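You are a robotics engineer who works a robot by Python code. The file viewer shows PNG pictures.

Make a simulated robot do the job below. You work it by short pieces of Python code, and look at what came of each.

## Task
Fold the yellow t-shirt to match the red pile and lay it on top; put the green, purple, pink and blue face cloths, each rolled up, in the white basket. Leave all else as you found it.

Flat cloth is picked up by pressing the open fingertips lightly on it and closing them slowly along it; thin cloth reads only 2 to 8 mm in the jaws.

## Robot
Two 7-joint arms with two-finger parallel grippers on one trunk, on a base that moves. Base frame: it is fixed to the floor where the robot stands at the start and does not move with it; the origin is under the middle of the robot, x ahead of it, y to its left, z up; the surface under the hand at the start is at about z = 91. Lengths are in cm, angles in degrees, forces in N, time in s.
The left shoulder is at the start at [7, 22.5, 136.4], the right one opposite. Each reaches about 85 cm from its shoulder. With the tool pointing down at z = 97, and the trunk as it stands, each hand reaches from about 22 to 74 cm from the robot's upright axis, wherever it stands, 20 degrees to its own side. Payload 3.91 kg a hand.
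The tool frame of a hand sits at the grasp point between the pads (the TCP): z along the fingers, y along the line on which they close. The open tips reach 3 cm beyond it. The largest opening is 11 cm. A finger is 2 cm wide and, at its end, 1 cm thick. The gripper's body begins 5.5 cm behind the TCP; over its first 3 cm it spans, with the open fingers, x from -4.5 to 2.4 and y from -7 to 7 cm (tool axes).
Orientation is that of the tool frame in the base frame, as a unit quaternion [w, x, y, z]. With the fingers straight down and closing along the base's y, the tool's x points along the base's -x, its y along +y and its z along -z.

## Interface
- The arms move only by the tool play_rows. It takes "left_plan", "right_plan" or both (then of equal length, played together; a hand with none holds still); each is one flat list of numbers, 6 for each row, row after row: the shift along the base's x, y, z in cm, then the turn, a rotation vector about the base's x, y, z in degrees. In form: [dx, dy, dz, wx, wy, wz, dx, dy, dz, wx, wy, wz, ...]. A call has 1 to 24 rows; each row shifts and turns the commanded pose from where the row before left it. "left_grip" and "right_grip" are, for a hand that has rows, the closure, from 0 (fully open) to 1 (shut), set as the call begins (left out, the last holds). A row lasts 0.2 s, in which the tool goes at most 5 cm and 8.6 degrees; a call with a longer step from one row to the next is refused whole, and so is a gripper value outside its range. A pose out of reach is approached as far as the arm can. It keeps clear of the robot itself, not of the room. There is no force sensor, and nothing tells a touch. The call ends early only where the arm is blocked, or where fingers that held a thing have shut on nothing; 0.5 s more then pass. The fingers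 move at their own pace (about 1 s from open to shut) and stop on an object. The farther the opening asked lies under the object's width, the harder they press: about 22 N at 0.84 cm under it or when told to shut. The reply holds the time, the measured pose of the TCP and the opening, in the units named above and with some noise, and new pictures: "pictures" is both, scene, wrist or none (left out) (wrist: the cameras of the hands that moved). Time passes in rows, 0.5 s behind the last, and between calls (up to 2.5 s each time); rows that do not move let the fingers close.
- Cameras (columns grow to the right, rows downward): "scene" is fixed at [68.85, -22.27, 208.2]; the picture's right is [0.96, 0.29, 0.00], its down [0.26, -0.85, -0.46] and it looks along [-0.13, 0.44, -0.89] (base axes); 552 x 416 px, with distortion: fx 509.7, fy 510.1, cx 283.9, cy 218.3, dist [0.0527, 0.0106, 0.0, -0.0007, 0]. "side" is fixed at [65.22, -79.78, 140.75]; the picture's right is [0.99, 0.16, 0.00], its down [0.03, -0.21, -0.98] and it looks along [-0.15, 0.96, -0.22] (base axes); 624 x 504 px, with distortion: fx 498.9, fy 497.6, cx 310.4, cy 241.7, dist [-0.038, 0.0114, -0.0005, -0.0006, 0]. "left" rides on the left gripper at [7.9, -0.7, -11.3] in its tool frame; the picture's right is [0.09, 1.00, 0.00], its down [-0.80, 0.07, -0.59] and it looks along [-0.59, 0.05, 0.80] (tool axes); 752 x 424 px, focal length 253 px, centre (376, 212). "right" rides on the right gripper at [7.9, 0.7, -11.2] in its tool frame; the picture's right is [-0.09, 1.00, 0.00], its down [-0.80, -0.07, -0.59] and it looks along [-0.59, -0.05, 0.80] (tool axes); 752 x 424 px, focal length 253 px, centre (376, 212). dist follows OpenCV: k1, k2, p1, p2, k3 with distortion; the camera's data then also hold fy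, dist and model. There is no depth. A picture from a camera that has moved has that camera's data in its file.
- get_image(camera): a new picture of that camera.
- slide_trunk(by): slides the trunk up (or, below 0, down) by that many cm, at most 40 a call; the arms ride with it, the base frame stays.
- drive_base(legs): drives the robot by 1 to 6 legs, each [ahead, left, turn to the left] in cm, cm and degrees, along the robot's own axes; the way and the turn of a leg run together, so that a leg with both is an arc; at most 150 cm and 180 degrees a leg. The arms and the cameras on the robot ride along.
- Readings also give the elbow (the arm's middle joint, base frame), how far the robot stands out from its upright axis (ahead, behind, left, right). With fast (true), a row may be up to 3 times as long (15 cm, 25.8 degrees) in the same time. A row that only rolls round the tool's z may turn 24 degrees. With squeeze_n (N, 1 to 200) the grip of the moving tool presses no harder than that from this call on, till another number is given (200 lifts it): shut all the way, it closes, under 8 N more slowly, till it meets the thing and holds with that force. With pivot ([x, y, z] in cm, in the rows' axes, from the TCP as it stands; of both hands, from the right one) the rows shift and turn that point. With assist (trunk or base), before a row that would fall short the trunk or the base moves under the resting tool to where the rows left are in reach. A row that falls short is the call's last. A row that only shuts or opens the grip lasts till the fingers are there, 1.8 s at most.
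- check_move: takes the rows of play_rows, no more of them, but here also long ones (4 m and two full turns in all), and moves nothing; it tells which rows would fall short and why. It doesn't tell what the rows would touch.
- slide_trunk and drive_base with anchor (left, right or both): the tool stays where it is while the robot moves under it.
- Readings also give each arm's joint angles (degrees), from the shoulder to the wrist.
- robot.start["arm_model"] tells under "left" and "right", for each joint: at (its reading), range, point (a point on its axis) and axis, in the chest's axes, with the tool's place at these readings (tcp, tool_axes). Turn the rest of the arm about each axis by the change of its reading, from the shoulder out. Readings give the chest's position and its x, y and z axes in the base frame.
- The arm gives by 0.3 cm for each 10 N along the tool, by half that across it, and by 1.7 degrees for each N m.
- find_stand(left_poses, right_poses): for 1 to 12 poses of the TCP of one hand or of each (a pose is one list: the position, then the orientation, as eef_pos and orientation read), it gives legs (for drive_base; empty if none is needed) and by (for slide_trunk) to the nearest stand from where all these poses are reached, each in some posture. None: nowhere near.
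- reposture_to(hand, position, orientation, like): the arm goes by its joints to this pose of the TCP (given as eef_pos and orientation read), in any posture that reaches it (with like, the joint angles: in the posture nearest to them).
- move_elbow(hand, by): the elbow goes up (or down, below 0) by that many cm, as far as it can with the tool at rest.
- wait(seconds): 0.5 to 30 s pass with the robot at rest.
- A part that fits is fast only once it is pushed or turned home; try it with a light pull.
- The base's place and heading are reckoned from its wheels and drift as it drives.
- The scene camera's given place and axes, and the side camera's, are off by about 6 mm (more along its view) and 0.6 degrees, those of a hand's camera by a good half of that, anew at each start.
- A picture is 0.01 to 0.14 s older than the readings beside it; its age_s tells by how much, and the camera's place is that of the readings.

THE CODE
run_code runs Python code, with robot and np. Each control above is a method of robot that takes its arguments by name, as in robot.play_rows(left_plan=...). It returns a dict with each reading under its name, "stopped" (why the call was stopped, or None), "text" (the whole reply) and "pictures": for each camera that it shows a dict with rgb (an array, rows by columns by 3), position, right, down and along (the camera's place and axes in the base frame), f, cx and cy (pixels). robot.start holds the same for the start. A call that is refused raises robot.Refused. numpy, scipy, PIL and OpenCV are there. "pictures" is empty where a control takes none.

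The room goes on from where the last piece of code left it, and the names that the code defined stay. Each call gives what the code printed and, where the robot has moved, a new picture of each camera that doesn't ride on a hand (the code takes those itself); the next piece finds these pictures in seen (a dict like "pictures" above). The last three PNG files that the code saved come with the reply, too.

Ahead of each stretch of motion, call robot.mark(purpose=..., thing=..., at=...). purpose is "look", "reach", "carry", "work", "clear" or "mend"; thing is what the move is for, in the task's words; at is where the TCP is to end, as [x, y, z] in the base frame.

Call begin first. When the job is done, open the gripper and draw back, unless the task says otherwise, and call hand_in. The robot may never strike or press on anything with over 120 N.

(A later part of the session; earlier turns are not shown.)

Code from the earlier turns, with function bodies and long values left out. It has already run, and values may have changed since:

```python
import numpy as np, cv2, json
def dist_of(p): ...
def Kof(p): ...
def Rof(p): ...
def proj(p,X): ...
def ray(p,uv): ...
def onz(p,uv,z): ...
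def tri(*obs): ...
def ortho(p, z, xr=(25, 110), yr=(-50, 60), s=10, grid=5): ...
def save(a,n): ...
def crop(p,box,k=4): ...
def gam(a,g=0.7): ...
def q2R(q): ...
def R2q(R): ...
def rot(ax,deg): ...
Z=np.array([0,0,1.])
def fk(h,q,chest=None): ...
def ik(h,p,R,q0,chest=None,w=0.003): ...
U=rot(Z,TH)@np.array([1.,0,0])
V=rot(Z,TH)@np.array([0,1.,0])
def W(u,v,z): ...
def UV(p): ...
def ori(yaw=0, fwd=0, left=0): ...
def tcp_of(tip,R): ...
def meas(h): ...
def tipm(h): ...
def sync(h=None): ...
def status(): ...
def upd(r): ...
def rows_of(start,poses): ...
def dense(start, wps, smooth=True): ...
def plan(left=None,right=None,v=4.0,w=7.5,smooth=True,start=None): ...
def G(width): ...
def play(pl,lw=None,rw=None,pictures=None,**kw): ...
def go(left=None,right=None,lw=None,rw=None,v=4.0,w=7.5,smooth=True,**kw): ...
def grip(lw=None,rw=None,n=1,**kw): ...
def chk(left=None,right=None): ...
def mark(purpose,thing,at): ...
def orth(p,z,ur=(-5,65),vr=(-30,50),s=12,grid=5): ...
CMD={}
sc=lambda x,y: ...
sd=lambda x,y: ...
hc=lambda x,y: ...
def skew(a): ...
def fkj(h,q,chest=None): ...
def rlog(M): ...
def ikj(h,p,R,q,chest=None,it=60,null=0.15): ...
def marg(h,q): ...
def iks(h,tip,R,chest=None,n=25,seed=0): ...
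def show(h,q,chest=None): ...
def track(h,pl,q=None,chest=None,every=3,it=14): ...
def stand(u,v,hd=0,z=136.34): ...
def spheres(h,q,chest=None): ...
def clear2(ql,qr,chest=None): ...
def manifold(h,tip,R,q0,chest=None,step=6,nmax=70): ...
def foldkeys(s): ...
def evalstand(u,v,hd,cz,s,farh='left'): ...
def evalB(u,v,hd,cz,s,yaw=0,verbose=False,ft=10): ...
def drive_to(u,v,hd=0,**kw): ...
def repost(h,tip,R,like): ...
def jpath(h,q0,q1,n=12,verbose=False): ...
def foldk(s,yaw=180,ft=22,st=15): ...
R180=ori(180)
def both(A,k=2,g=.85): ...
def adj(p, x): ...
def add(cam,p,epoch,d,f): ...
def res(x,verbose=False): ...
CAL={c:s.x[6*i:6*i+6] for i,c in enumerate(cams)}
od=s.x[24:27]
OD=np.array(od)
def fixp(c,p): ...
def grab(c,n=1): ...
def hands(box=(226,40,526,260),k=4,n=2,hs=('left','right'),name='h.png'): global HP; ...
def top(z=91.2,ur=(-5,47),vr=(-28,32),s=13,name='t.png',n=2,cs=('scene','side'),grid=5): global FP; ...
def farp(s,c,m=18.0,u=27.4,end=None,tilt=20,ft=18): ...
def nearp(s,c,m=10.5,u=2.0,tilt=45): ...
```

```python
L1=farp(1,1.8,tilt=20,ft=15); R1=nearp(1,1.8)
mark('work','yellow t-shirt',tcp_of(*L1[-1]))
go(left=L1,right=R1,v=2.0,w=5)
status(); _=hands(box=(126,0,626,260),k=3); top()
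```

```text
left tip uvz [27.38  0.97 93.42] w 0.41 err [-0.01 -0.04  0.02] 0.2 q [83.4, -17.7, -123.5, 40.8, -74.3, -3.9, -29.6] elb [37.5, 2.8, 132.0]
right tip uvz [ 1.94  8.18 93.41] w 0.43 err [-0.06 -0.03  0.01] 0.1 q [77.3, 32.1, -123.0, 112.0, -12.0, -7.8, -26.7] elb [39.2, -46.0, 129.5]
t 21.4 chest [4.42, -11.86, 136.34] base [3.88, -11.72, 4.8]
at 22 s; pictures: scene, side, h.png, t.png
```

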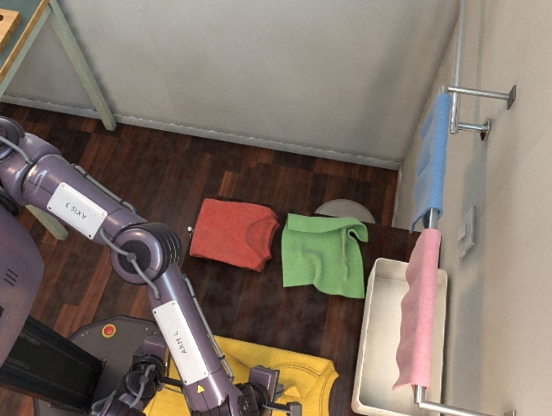

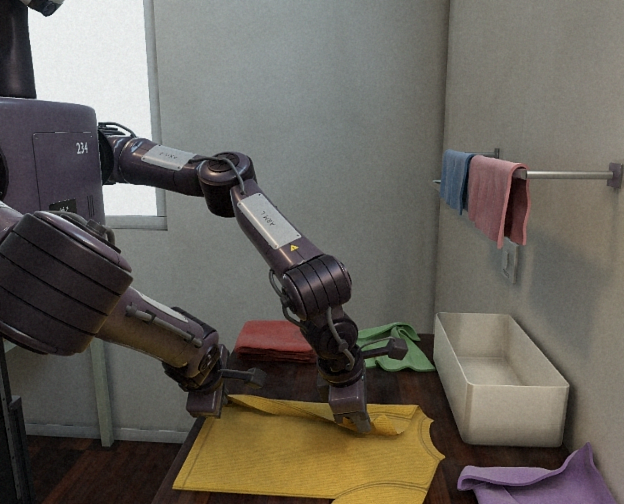

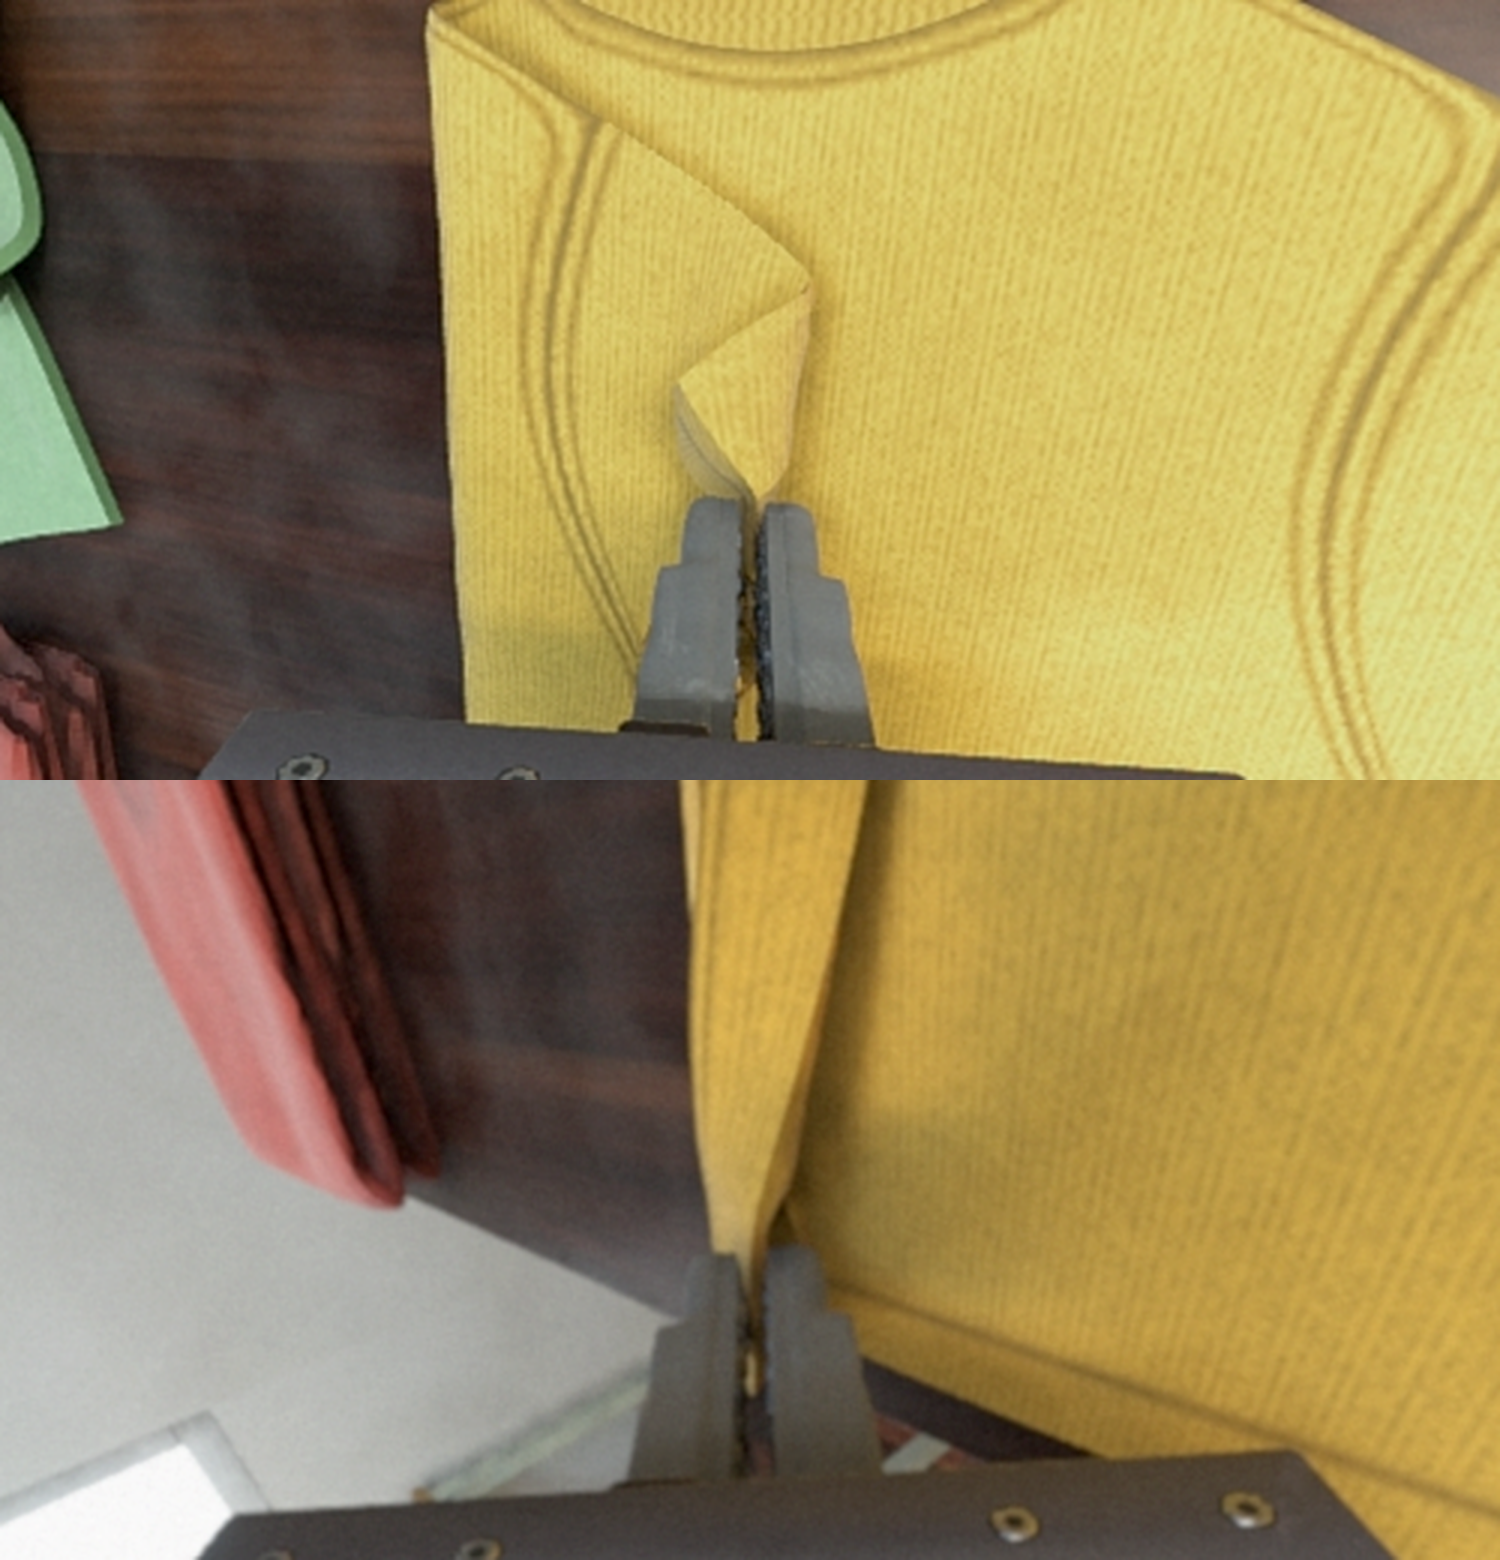

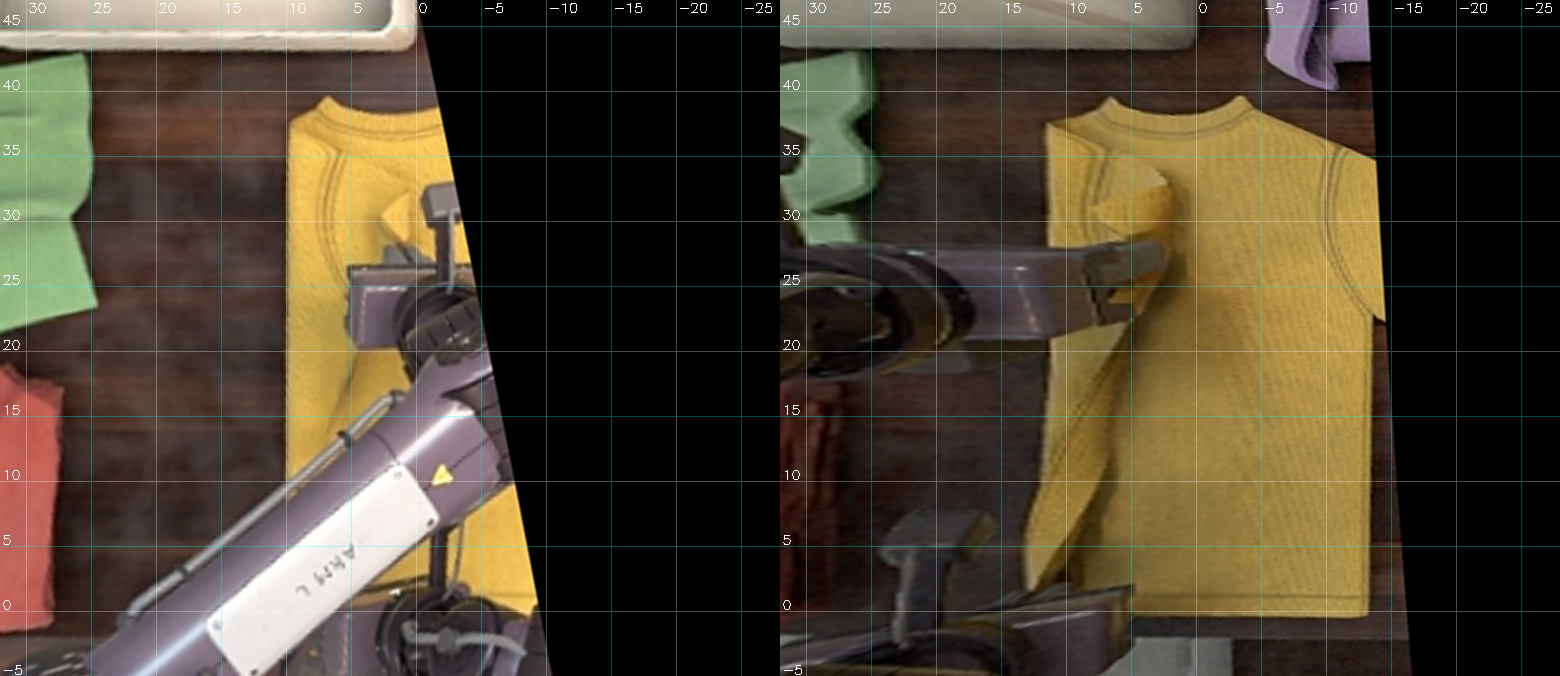

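```python
mark('clear','yellow t-shirt',W(27,-4,99))
grip(3.4,3.0); status(); _=hands(box=(126,0,626,260),k=3)
```

```text
left tip uvz [27.37  0.97 93.44] w 3.42 err [-0.02 -0.04  0.04] 0.3 q [83.4, -17.7, -123.5, 40.8, -74.3, -3.9, -29.6] elb [37.5, 2.8, 132.0]
right tip uvz [ 2.    8.19 93.42] w 3.02 err [ 0.   -0.02  0.02] 0.2 q [77.3, 32.0, -122.9, 111.9, -12.0, -7.6, -26.7] elb [39.2, -46.0, 129.5]
t 22.6 chest [4.42, -11.9, 136.34] base [3.88, -11.72, 4.8]
at 23 s; pictures: scene, side, h.png
```

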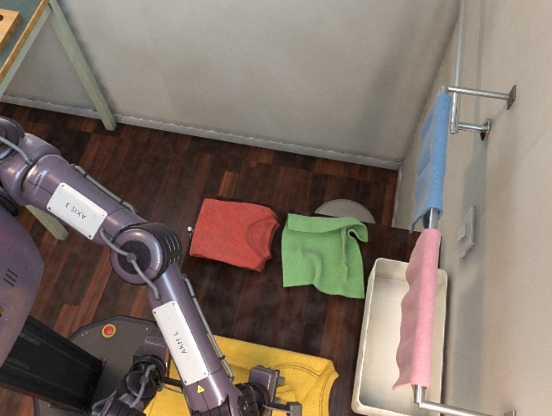

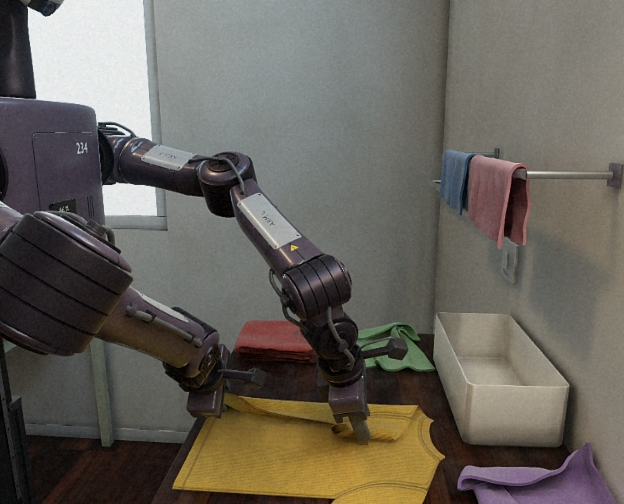

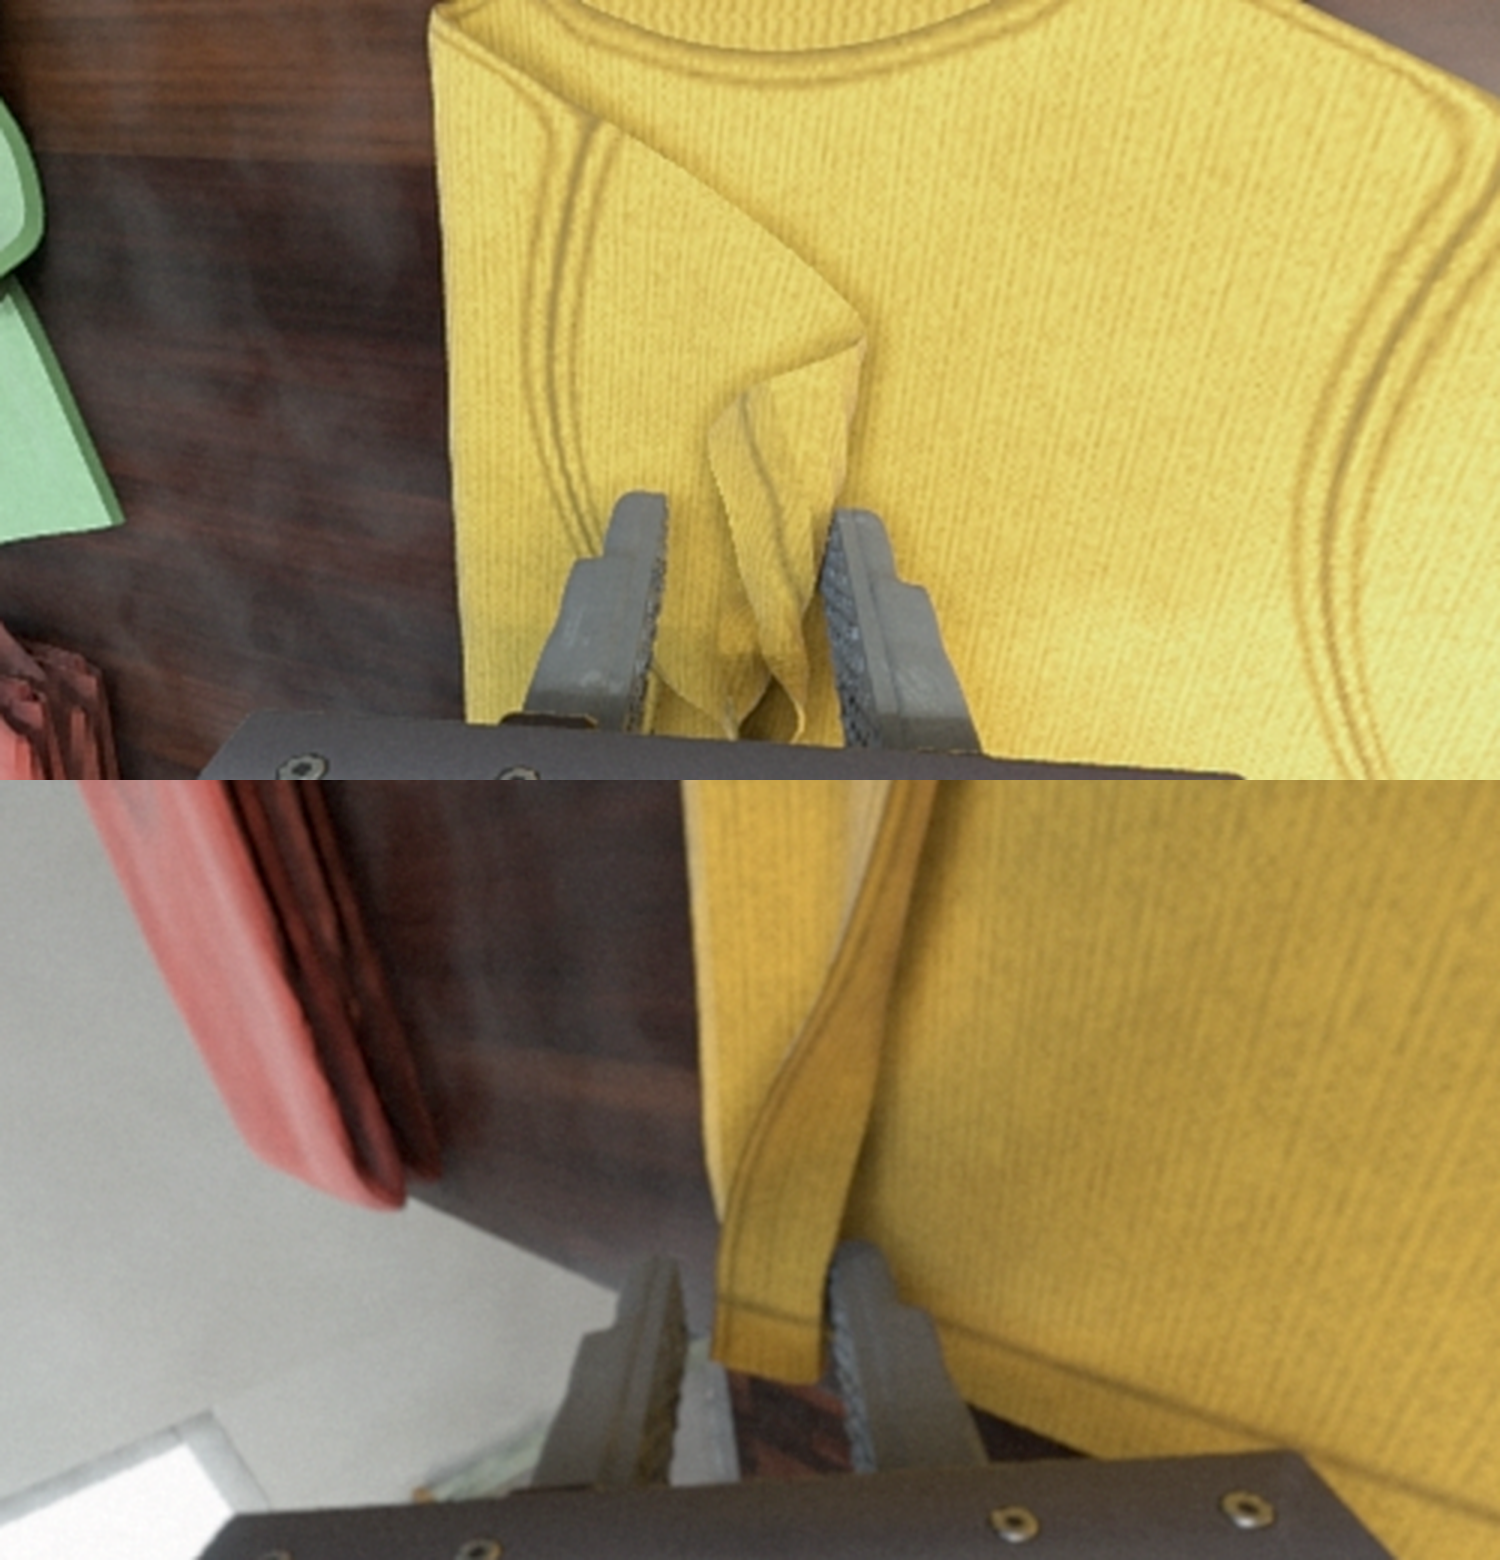

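```python
Lw=[(W(28,-2.5,92.9),ori(180,-14,-12)),(W(28.3,-6.5,93.0),ori(180,-14,-3)),(W(25,-7,97),ori(180,-12,0))]
Rw=[(W(2,4.5,93.1),ori(180,0,-35)),(W(2,0.5,93.0),ori(180,0,-25)),(W(2,-3,97),ori(180,0,-20))]
chk(left=Lw,right=Rw)
go(left=Lw,right=Rw,v=2.0,w=5)
status(); _=hands(box=(126,0,626,260),k=3); top()
```

```text
every row is in reach
left tip uvz [24.98 -7.01 97.07] w 3.42 err [-0.02 -0.02  0.07] 0.4 q [87.7, -7.5, -109.6, 57.9, -67.7, -3.4, -23.0] elb [38.7, 7.9, 134.5]
right tip uvz [ 2.05 -3.03 96.95] w 3.02 err [ 0.05 -0.03 -0.05] 0.2 q [95.9, 35.5, -122.7, 124.4, -42.4, -9.7, -9.3] elb [39.3, -47.5, 137.9]
t 24.9 chest [4.45, -11.9, 136.37] base [3.88, -11.72, 4.8]
at 25 s; pictures: scene, side, h.png, t.png
```

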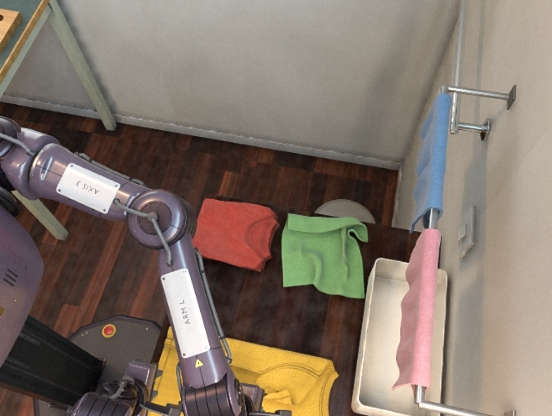

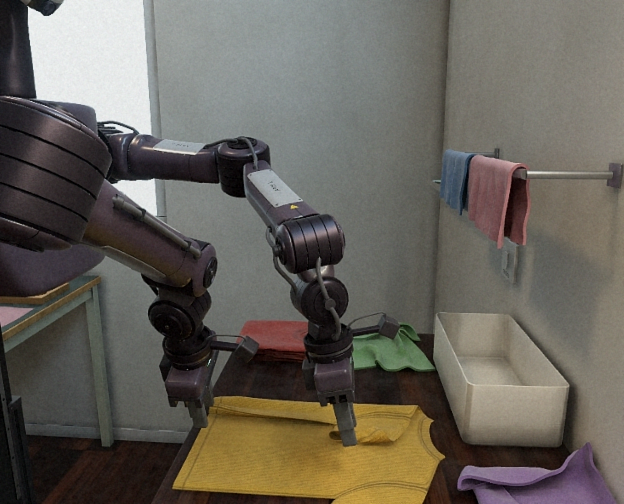

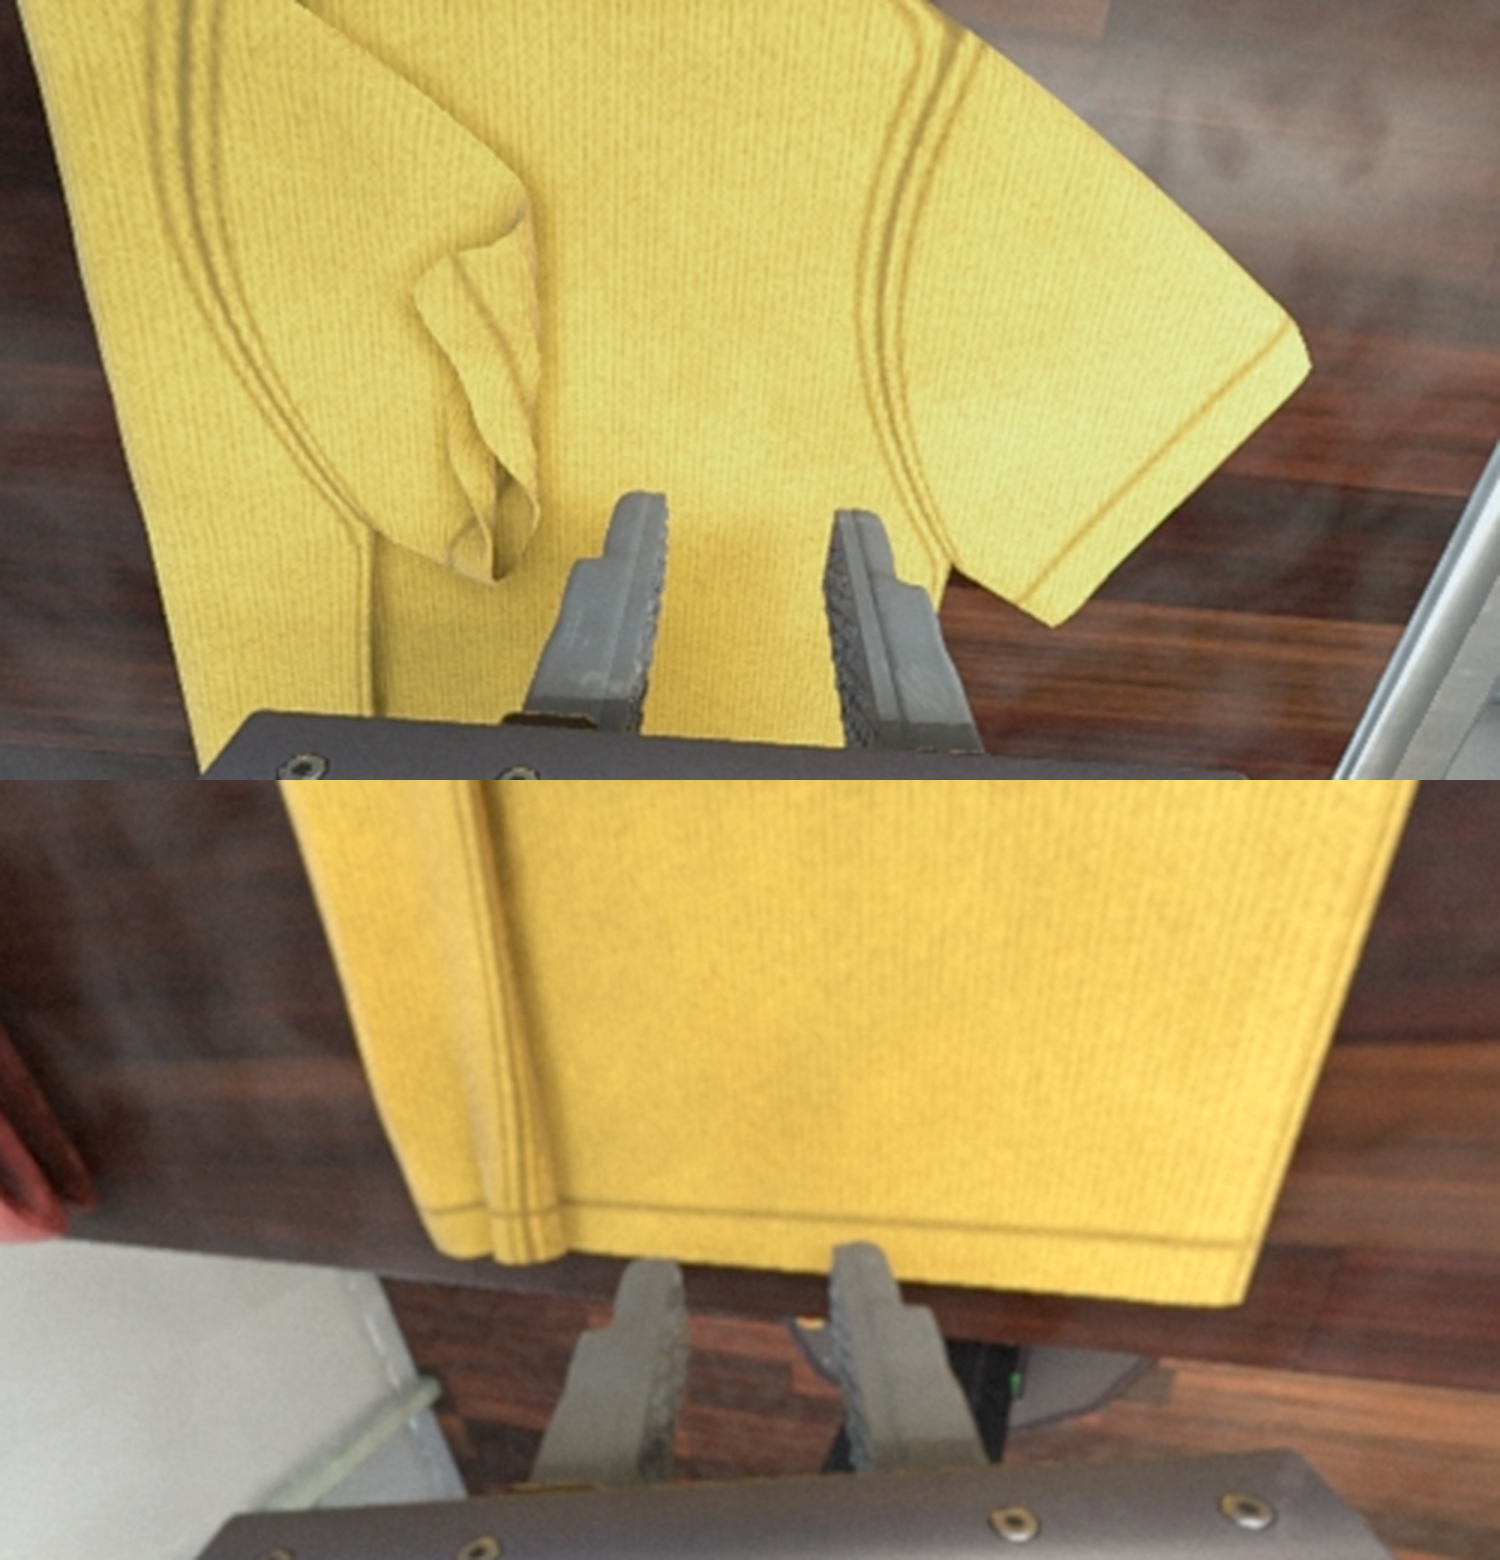

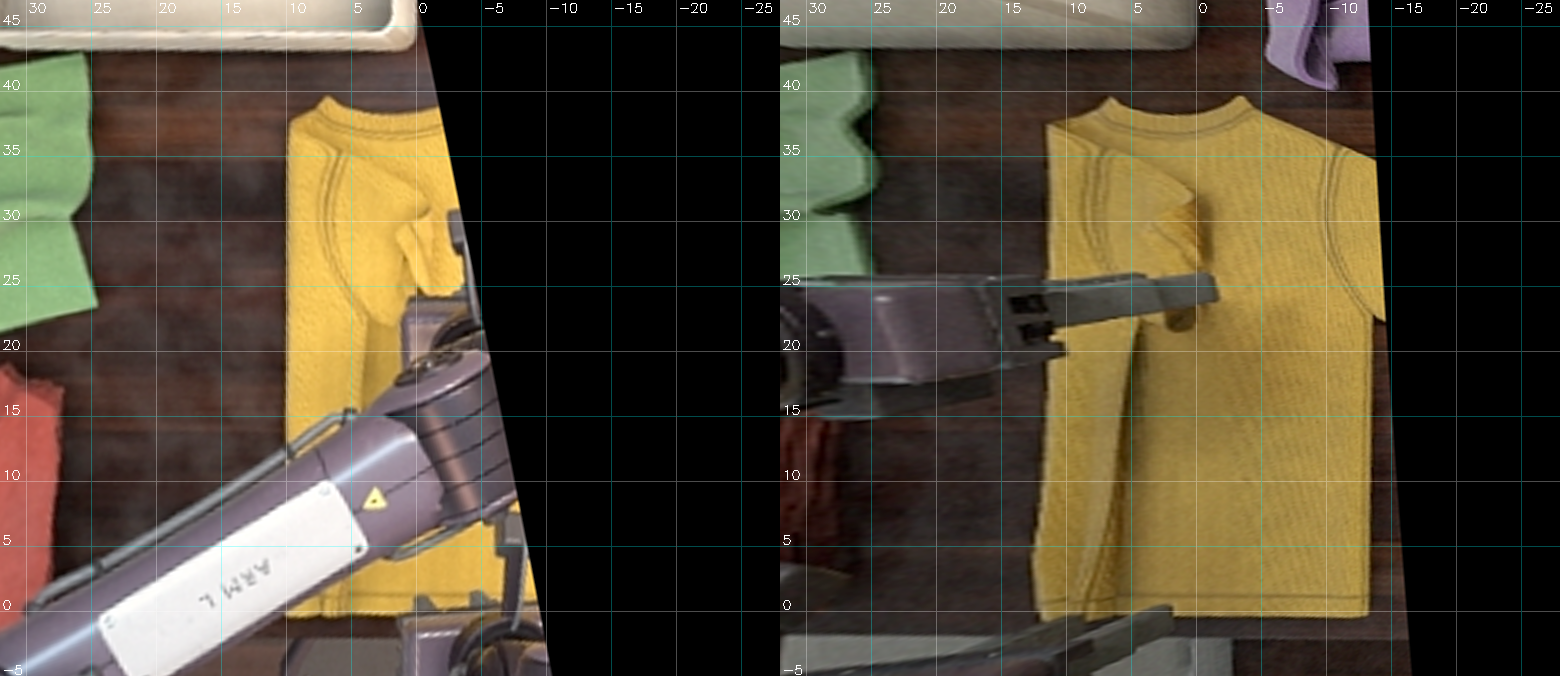

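```python
hp=lambda x,y,box=(126,0),k=3,off=0:(box[0]+(x+.5)/k-.5,box[1]+(y-off+.5)/k-.5)
def fromorth(p,x,y,z=91.2,ur=(-5,47),vr=(-28,32),s=13): return proj(p,W(ur[1]-y/s,vr[1]-x/s,z))[0]
print(UV(tri((HP['left'],hp(412,292)),(FP['scene'],fromorth(FP['scene'],395,233)),(FP['side'],fromorth(FP['side'],1147-780,228)))[0]))
print(UV(tri((HP['left'],hp(528,200)),(FP['scene'],fromorth(FP['scene'],431,207)),(FP['side'],fromorth(FP['side'],1193-780,200)))[0]))
save(gam(crop(FP['side'],(170,385,450,504),6),.8),'a.png')
save(np.hstack([orth(HP['left'],92,(15,38),(-25,12),22,1),orth(HP['right'],91.6,(-5,18),(-16,14),22,1)]),'b.png')
```

```text
[29.19  1.34 92.79]
[31.29 -1.34 92.3 ]
at 25 s; pictures: a.png, b.png
```

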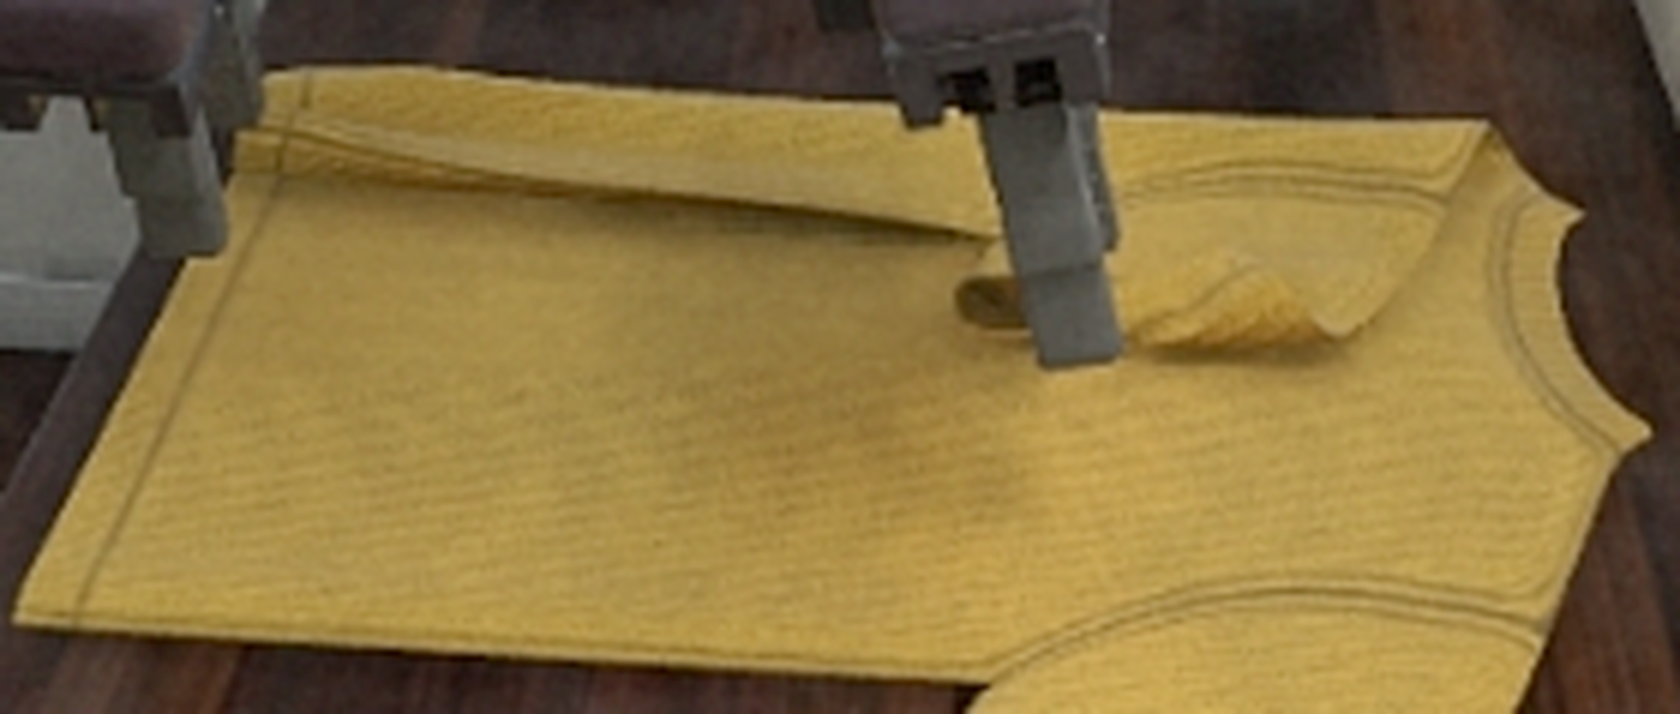

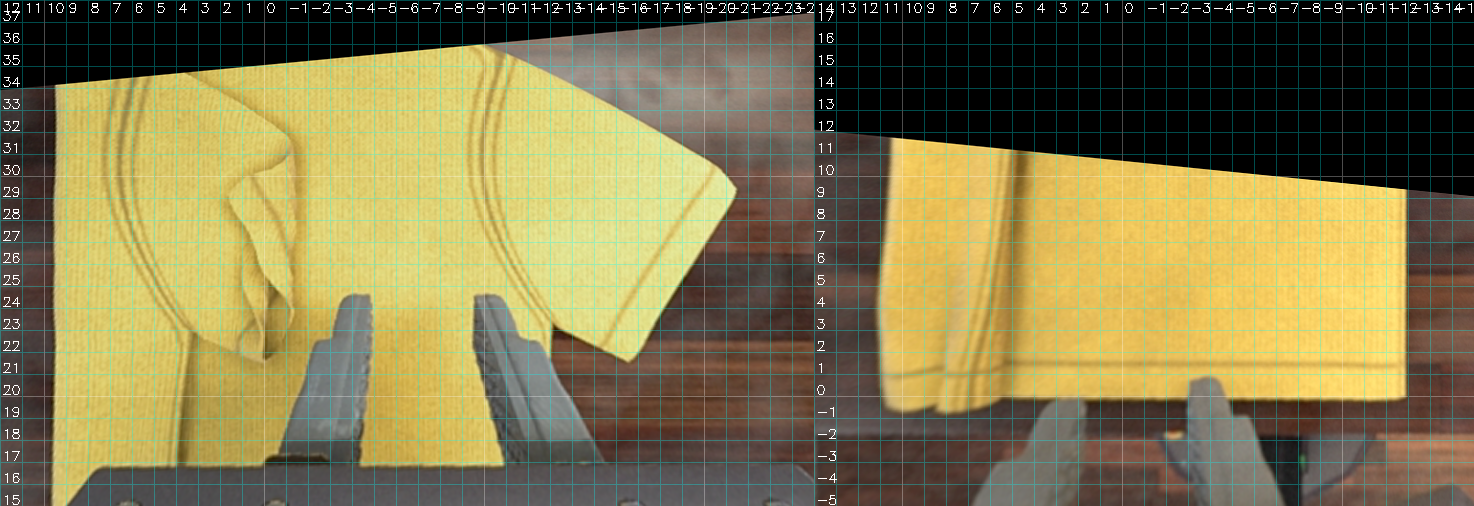

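```python
def chkp(pl):
    n=len(next(iter(pl.values()))); idx=sorted(set(np.linspace(0,n-1,min(n,24)).round().astype(int)))
    r=robot.check_move(**{h+'_plan':rows_of(CMD[h],[pl[h][i] for i in idx]) for h in pl}); 
    ok='every row is in reach' in r['text']
    if not ok: print(r['text'])
    return ok
def gos(left=None,right=None,lw=None,rw=None,v=4.0,w=7.5,smooth=True,**kw):
    pl=plan(left,right,v,w,smooth)
    if not chkp(pl): raise RuntimeError('not in reach')
    return play(pl,lw,rw,**kw)
mark('work','yellow t-shirt',W(28.6,-6,95))
Ra=ori(180,-6)
gos(left=[(W(27.5,2.5,95.5),Ra),(W(28.3,4.0,93.2),Ra),(W(28.3,3.2,92.05),Ra)],right=[(W(2,7,96),ori(180,0,-5)),(W(2,9.6,93.6),R180),(W(2,9.0,92.1),R180)],lw=0.5,rw=0.5,v=3)
gos(left=[(W(28.5,-1,91.95),Ra),(W(28.7,-6,91.85),ori(180,-10)),(W(27,-6,95),ori(180,-10))],right=[(W(2,6,91.9),R180),(W(2,2,91.8),R180),(W(2,-2,95),R180)],v=1.6)
status(); _=hands(box=(126,0,626,260),k=3)
```

```text
left tip uvz [26.94 -5.95 95.09] w 0.45 err [-0.07  0.05  0.09] 0.2 q [85.5, -9.8, -112.2, 48.5, -65.5, 1.5, -28.9] elb [38.5, 6.7, 133.3]
right tip uvz [ 2.04 -1.96 95.01] w 0.49 err [0.04 0.05 0.01] 0.1 q [97.6, 10.6, -121.3, 113.3, -59.5, -4.6, 9.8] elb [42.6, -35.0, 139.2]
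t 30.9 chest [4.44, -11.81, 136.31] base [3.88, -11.72, 4.8]
at 31 s; pictures: scene, side, h.png
```

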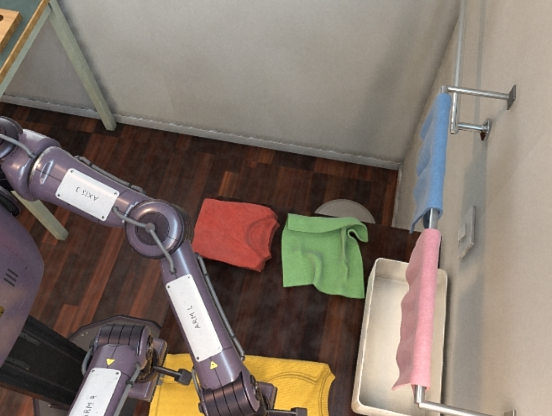

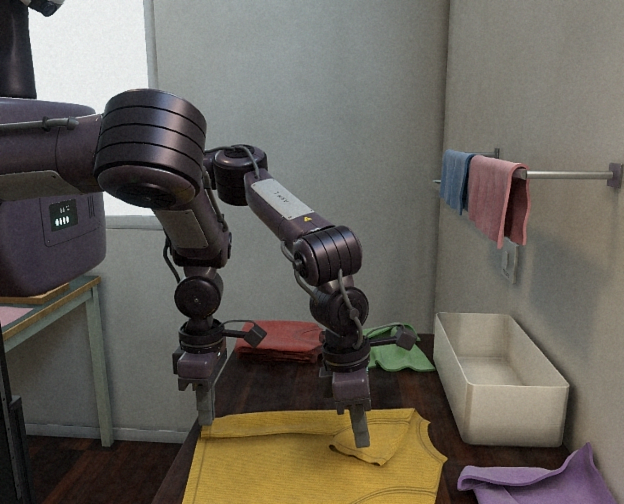

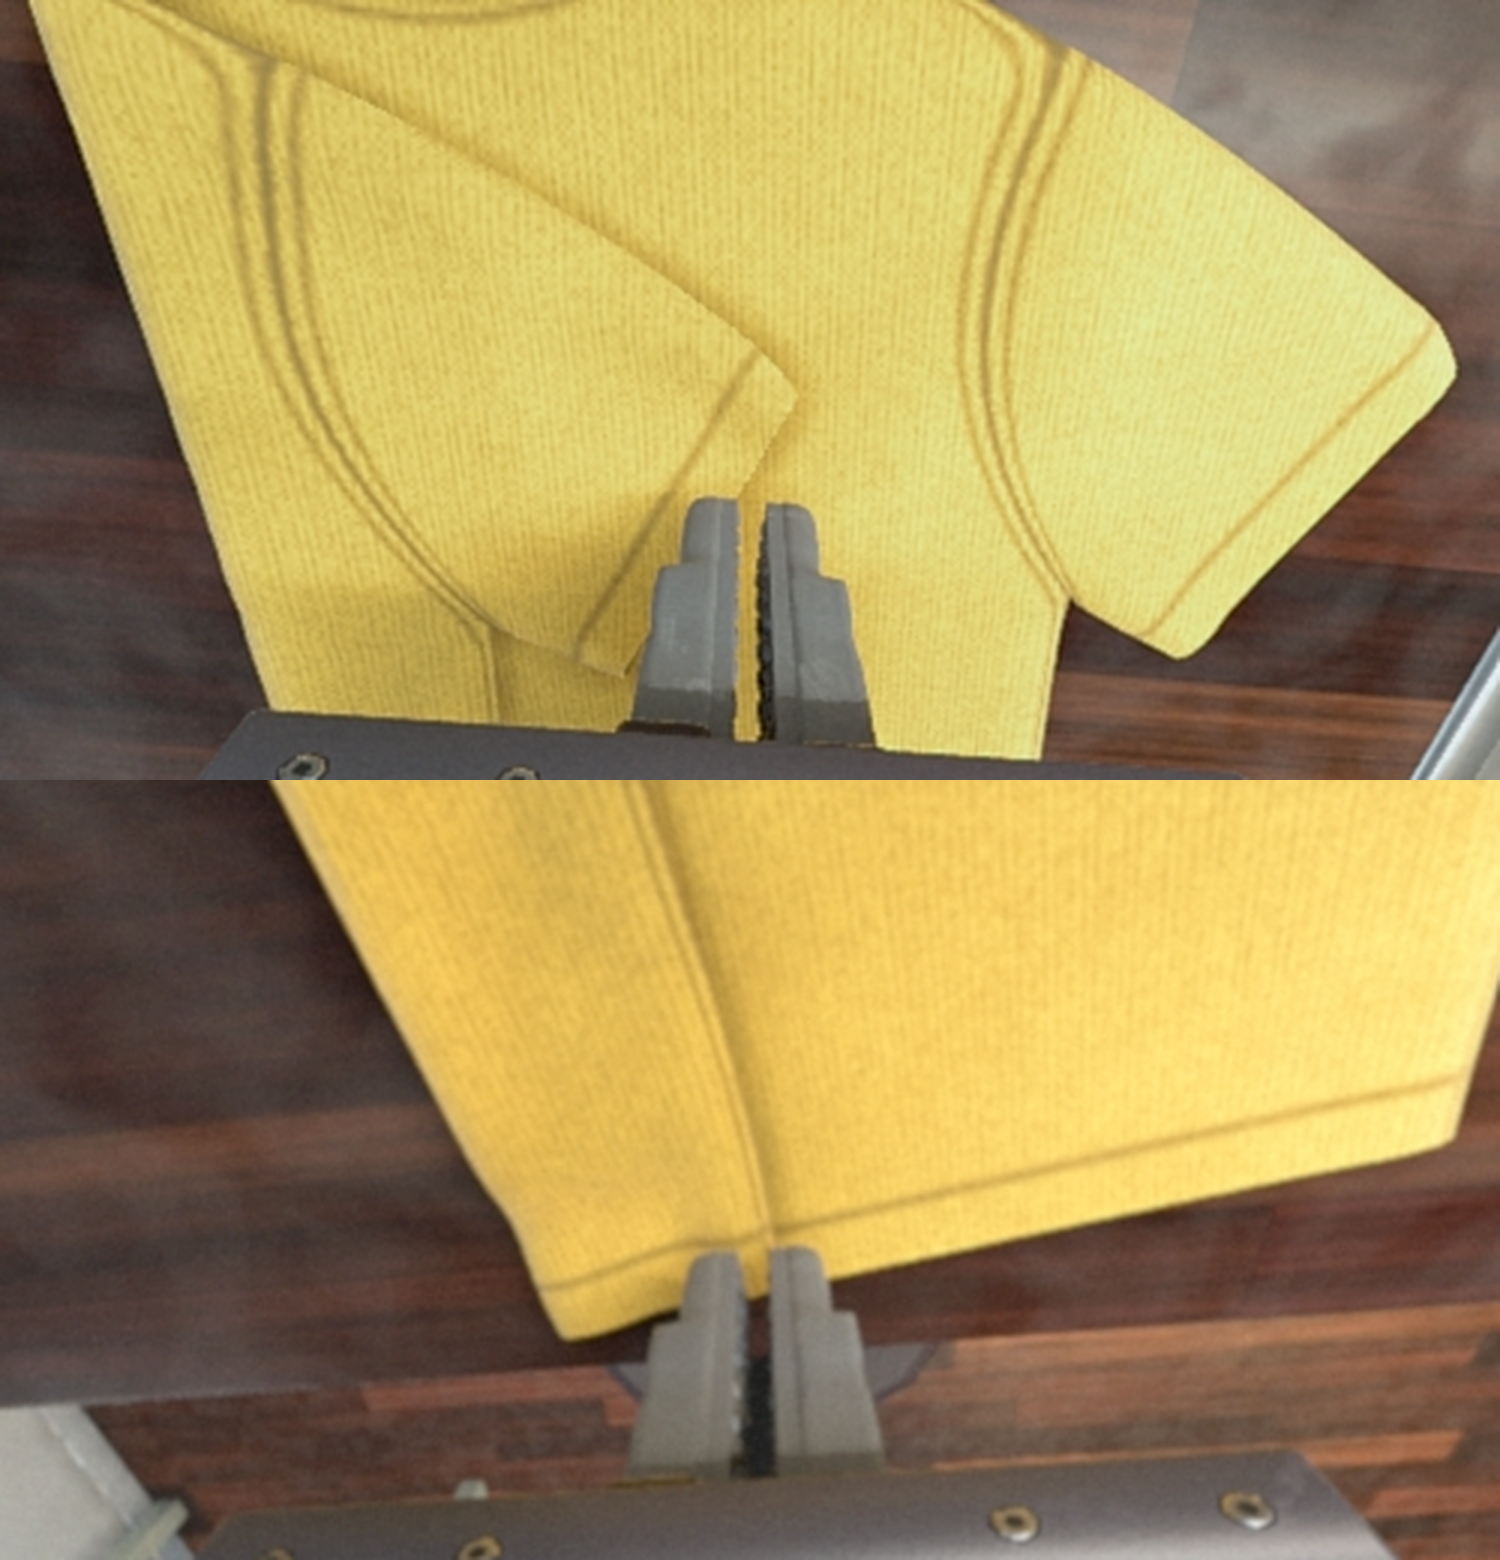

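```python
top(); save(np.hstack([orth(HP['left'],91.25,(15,40),(-27,12),21,1),orth(HP['right'],91.25,(-5,20),(-22,12),21,1)]),'b.png')
```

```text
at 31 s; pictures: t.png, b.png
```

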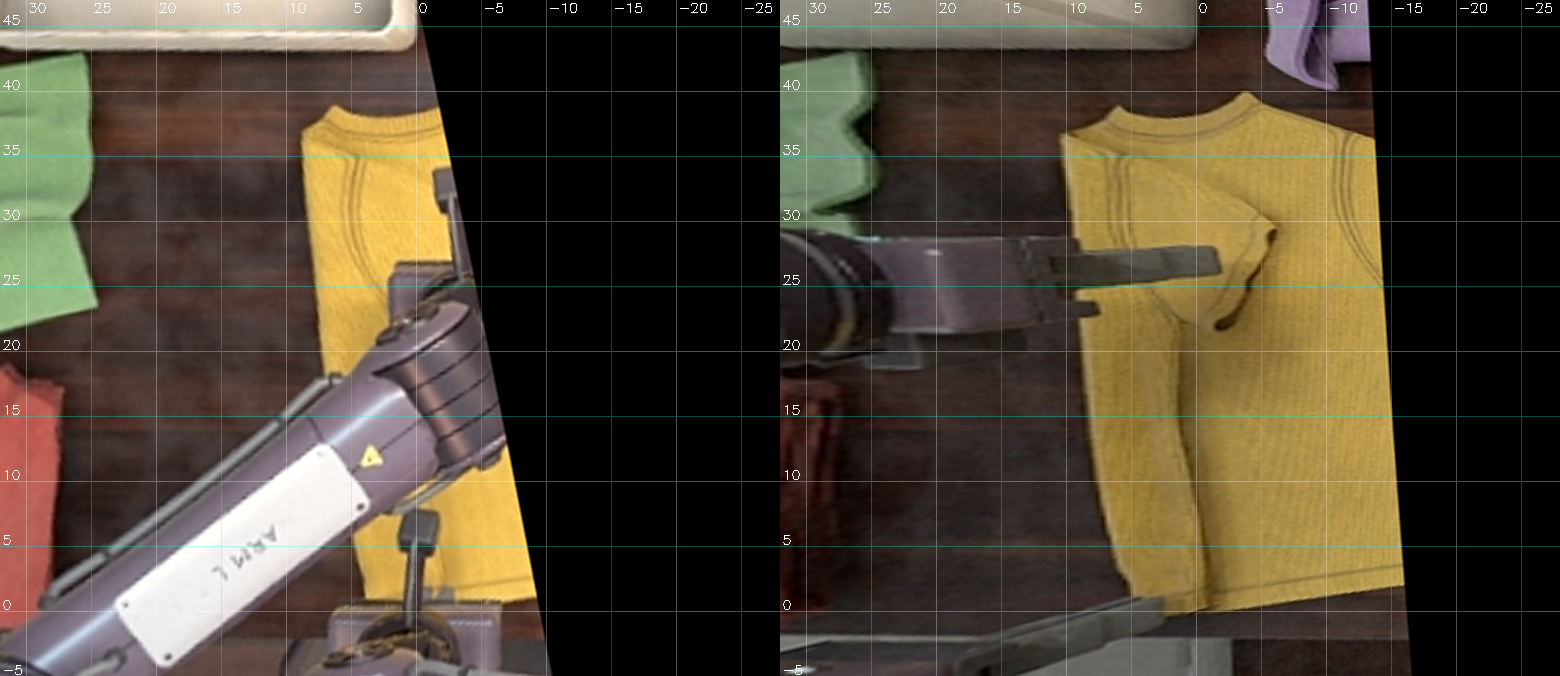

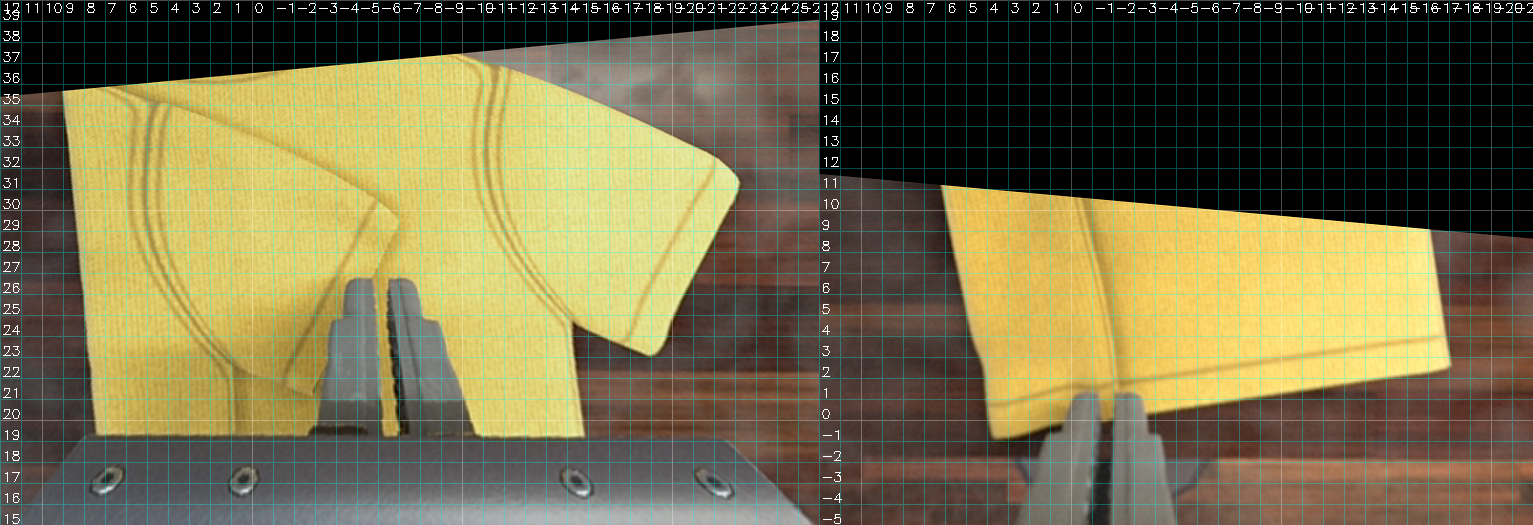

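```python
class Fr:
    def __init__(s,u,v,a): s.o=W(u,v,0); s.a=a; s.Rz=rot(Z,a+1e-9); s.U=s.Rz@U; s.V=s.Rz@V
    def W(s,u,v,z): return s.o+u*s.U+v*s.V+z*Z
    def R(s,yaw=0,fwd=0,left=0): return s.Rz@ori(yaw,fwd,left)
    def P(s,u,v,z,yaw=0,fwd=0,left=0): return (s.W(u,v,z),s.R(yaw,fwd,left))
    def uv(s,p): d=np.array(p)-s.o; return np.array([d@s.U,d@s.V,d[2]]).round(2)
F=Fr(0.3,-3.2,6.7)
Lw=[(W(20,4,98),ori(180,-5)),(W(8,2,98),ori(180)),F.P(2.4,-9,96,180),F.P(2.4,-13.15,92.8,180)]
Rw=[(W(4,-16,98),ori(180,0,-5)),(W(14,-24,98),ori(180,0,-3)),F.P(25,-21.5,96,180),F.P(27.2,-20.7,92.8,180)]
pl=plan(Lw,Rw); print(len(pl['left']),chkp(pl))
Lw2=[(W(17,-1,98),ori(180,-3)),(W(7,-4,98),ori(180)),F.P(2.6,-10,95.5,180),F.P(2.4,-13.15,92.8,180)]
Rw2=[(W(5,-16,98),ori(180,0,-5)),(W(16,-22,98),ori(180,0,-3)),F.P(25,-21.5,95.5,180),F.P(27.2,-20.7,92.8,180)]
pl2=plan(Lw2,Rw2); print(len(pl2['left']),chkp(pl2))
```

```text
14 True
13 True
at 31 s; pictures: scene, side
```

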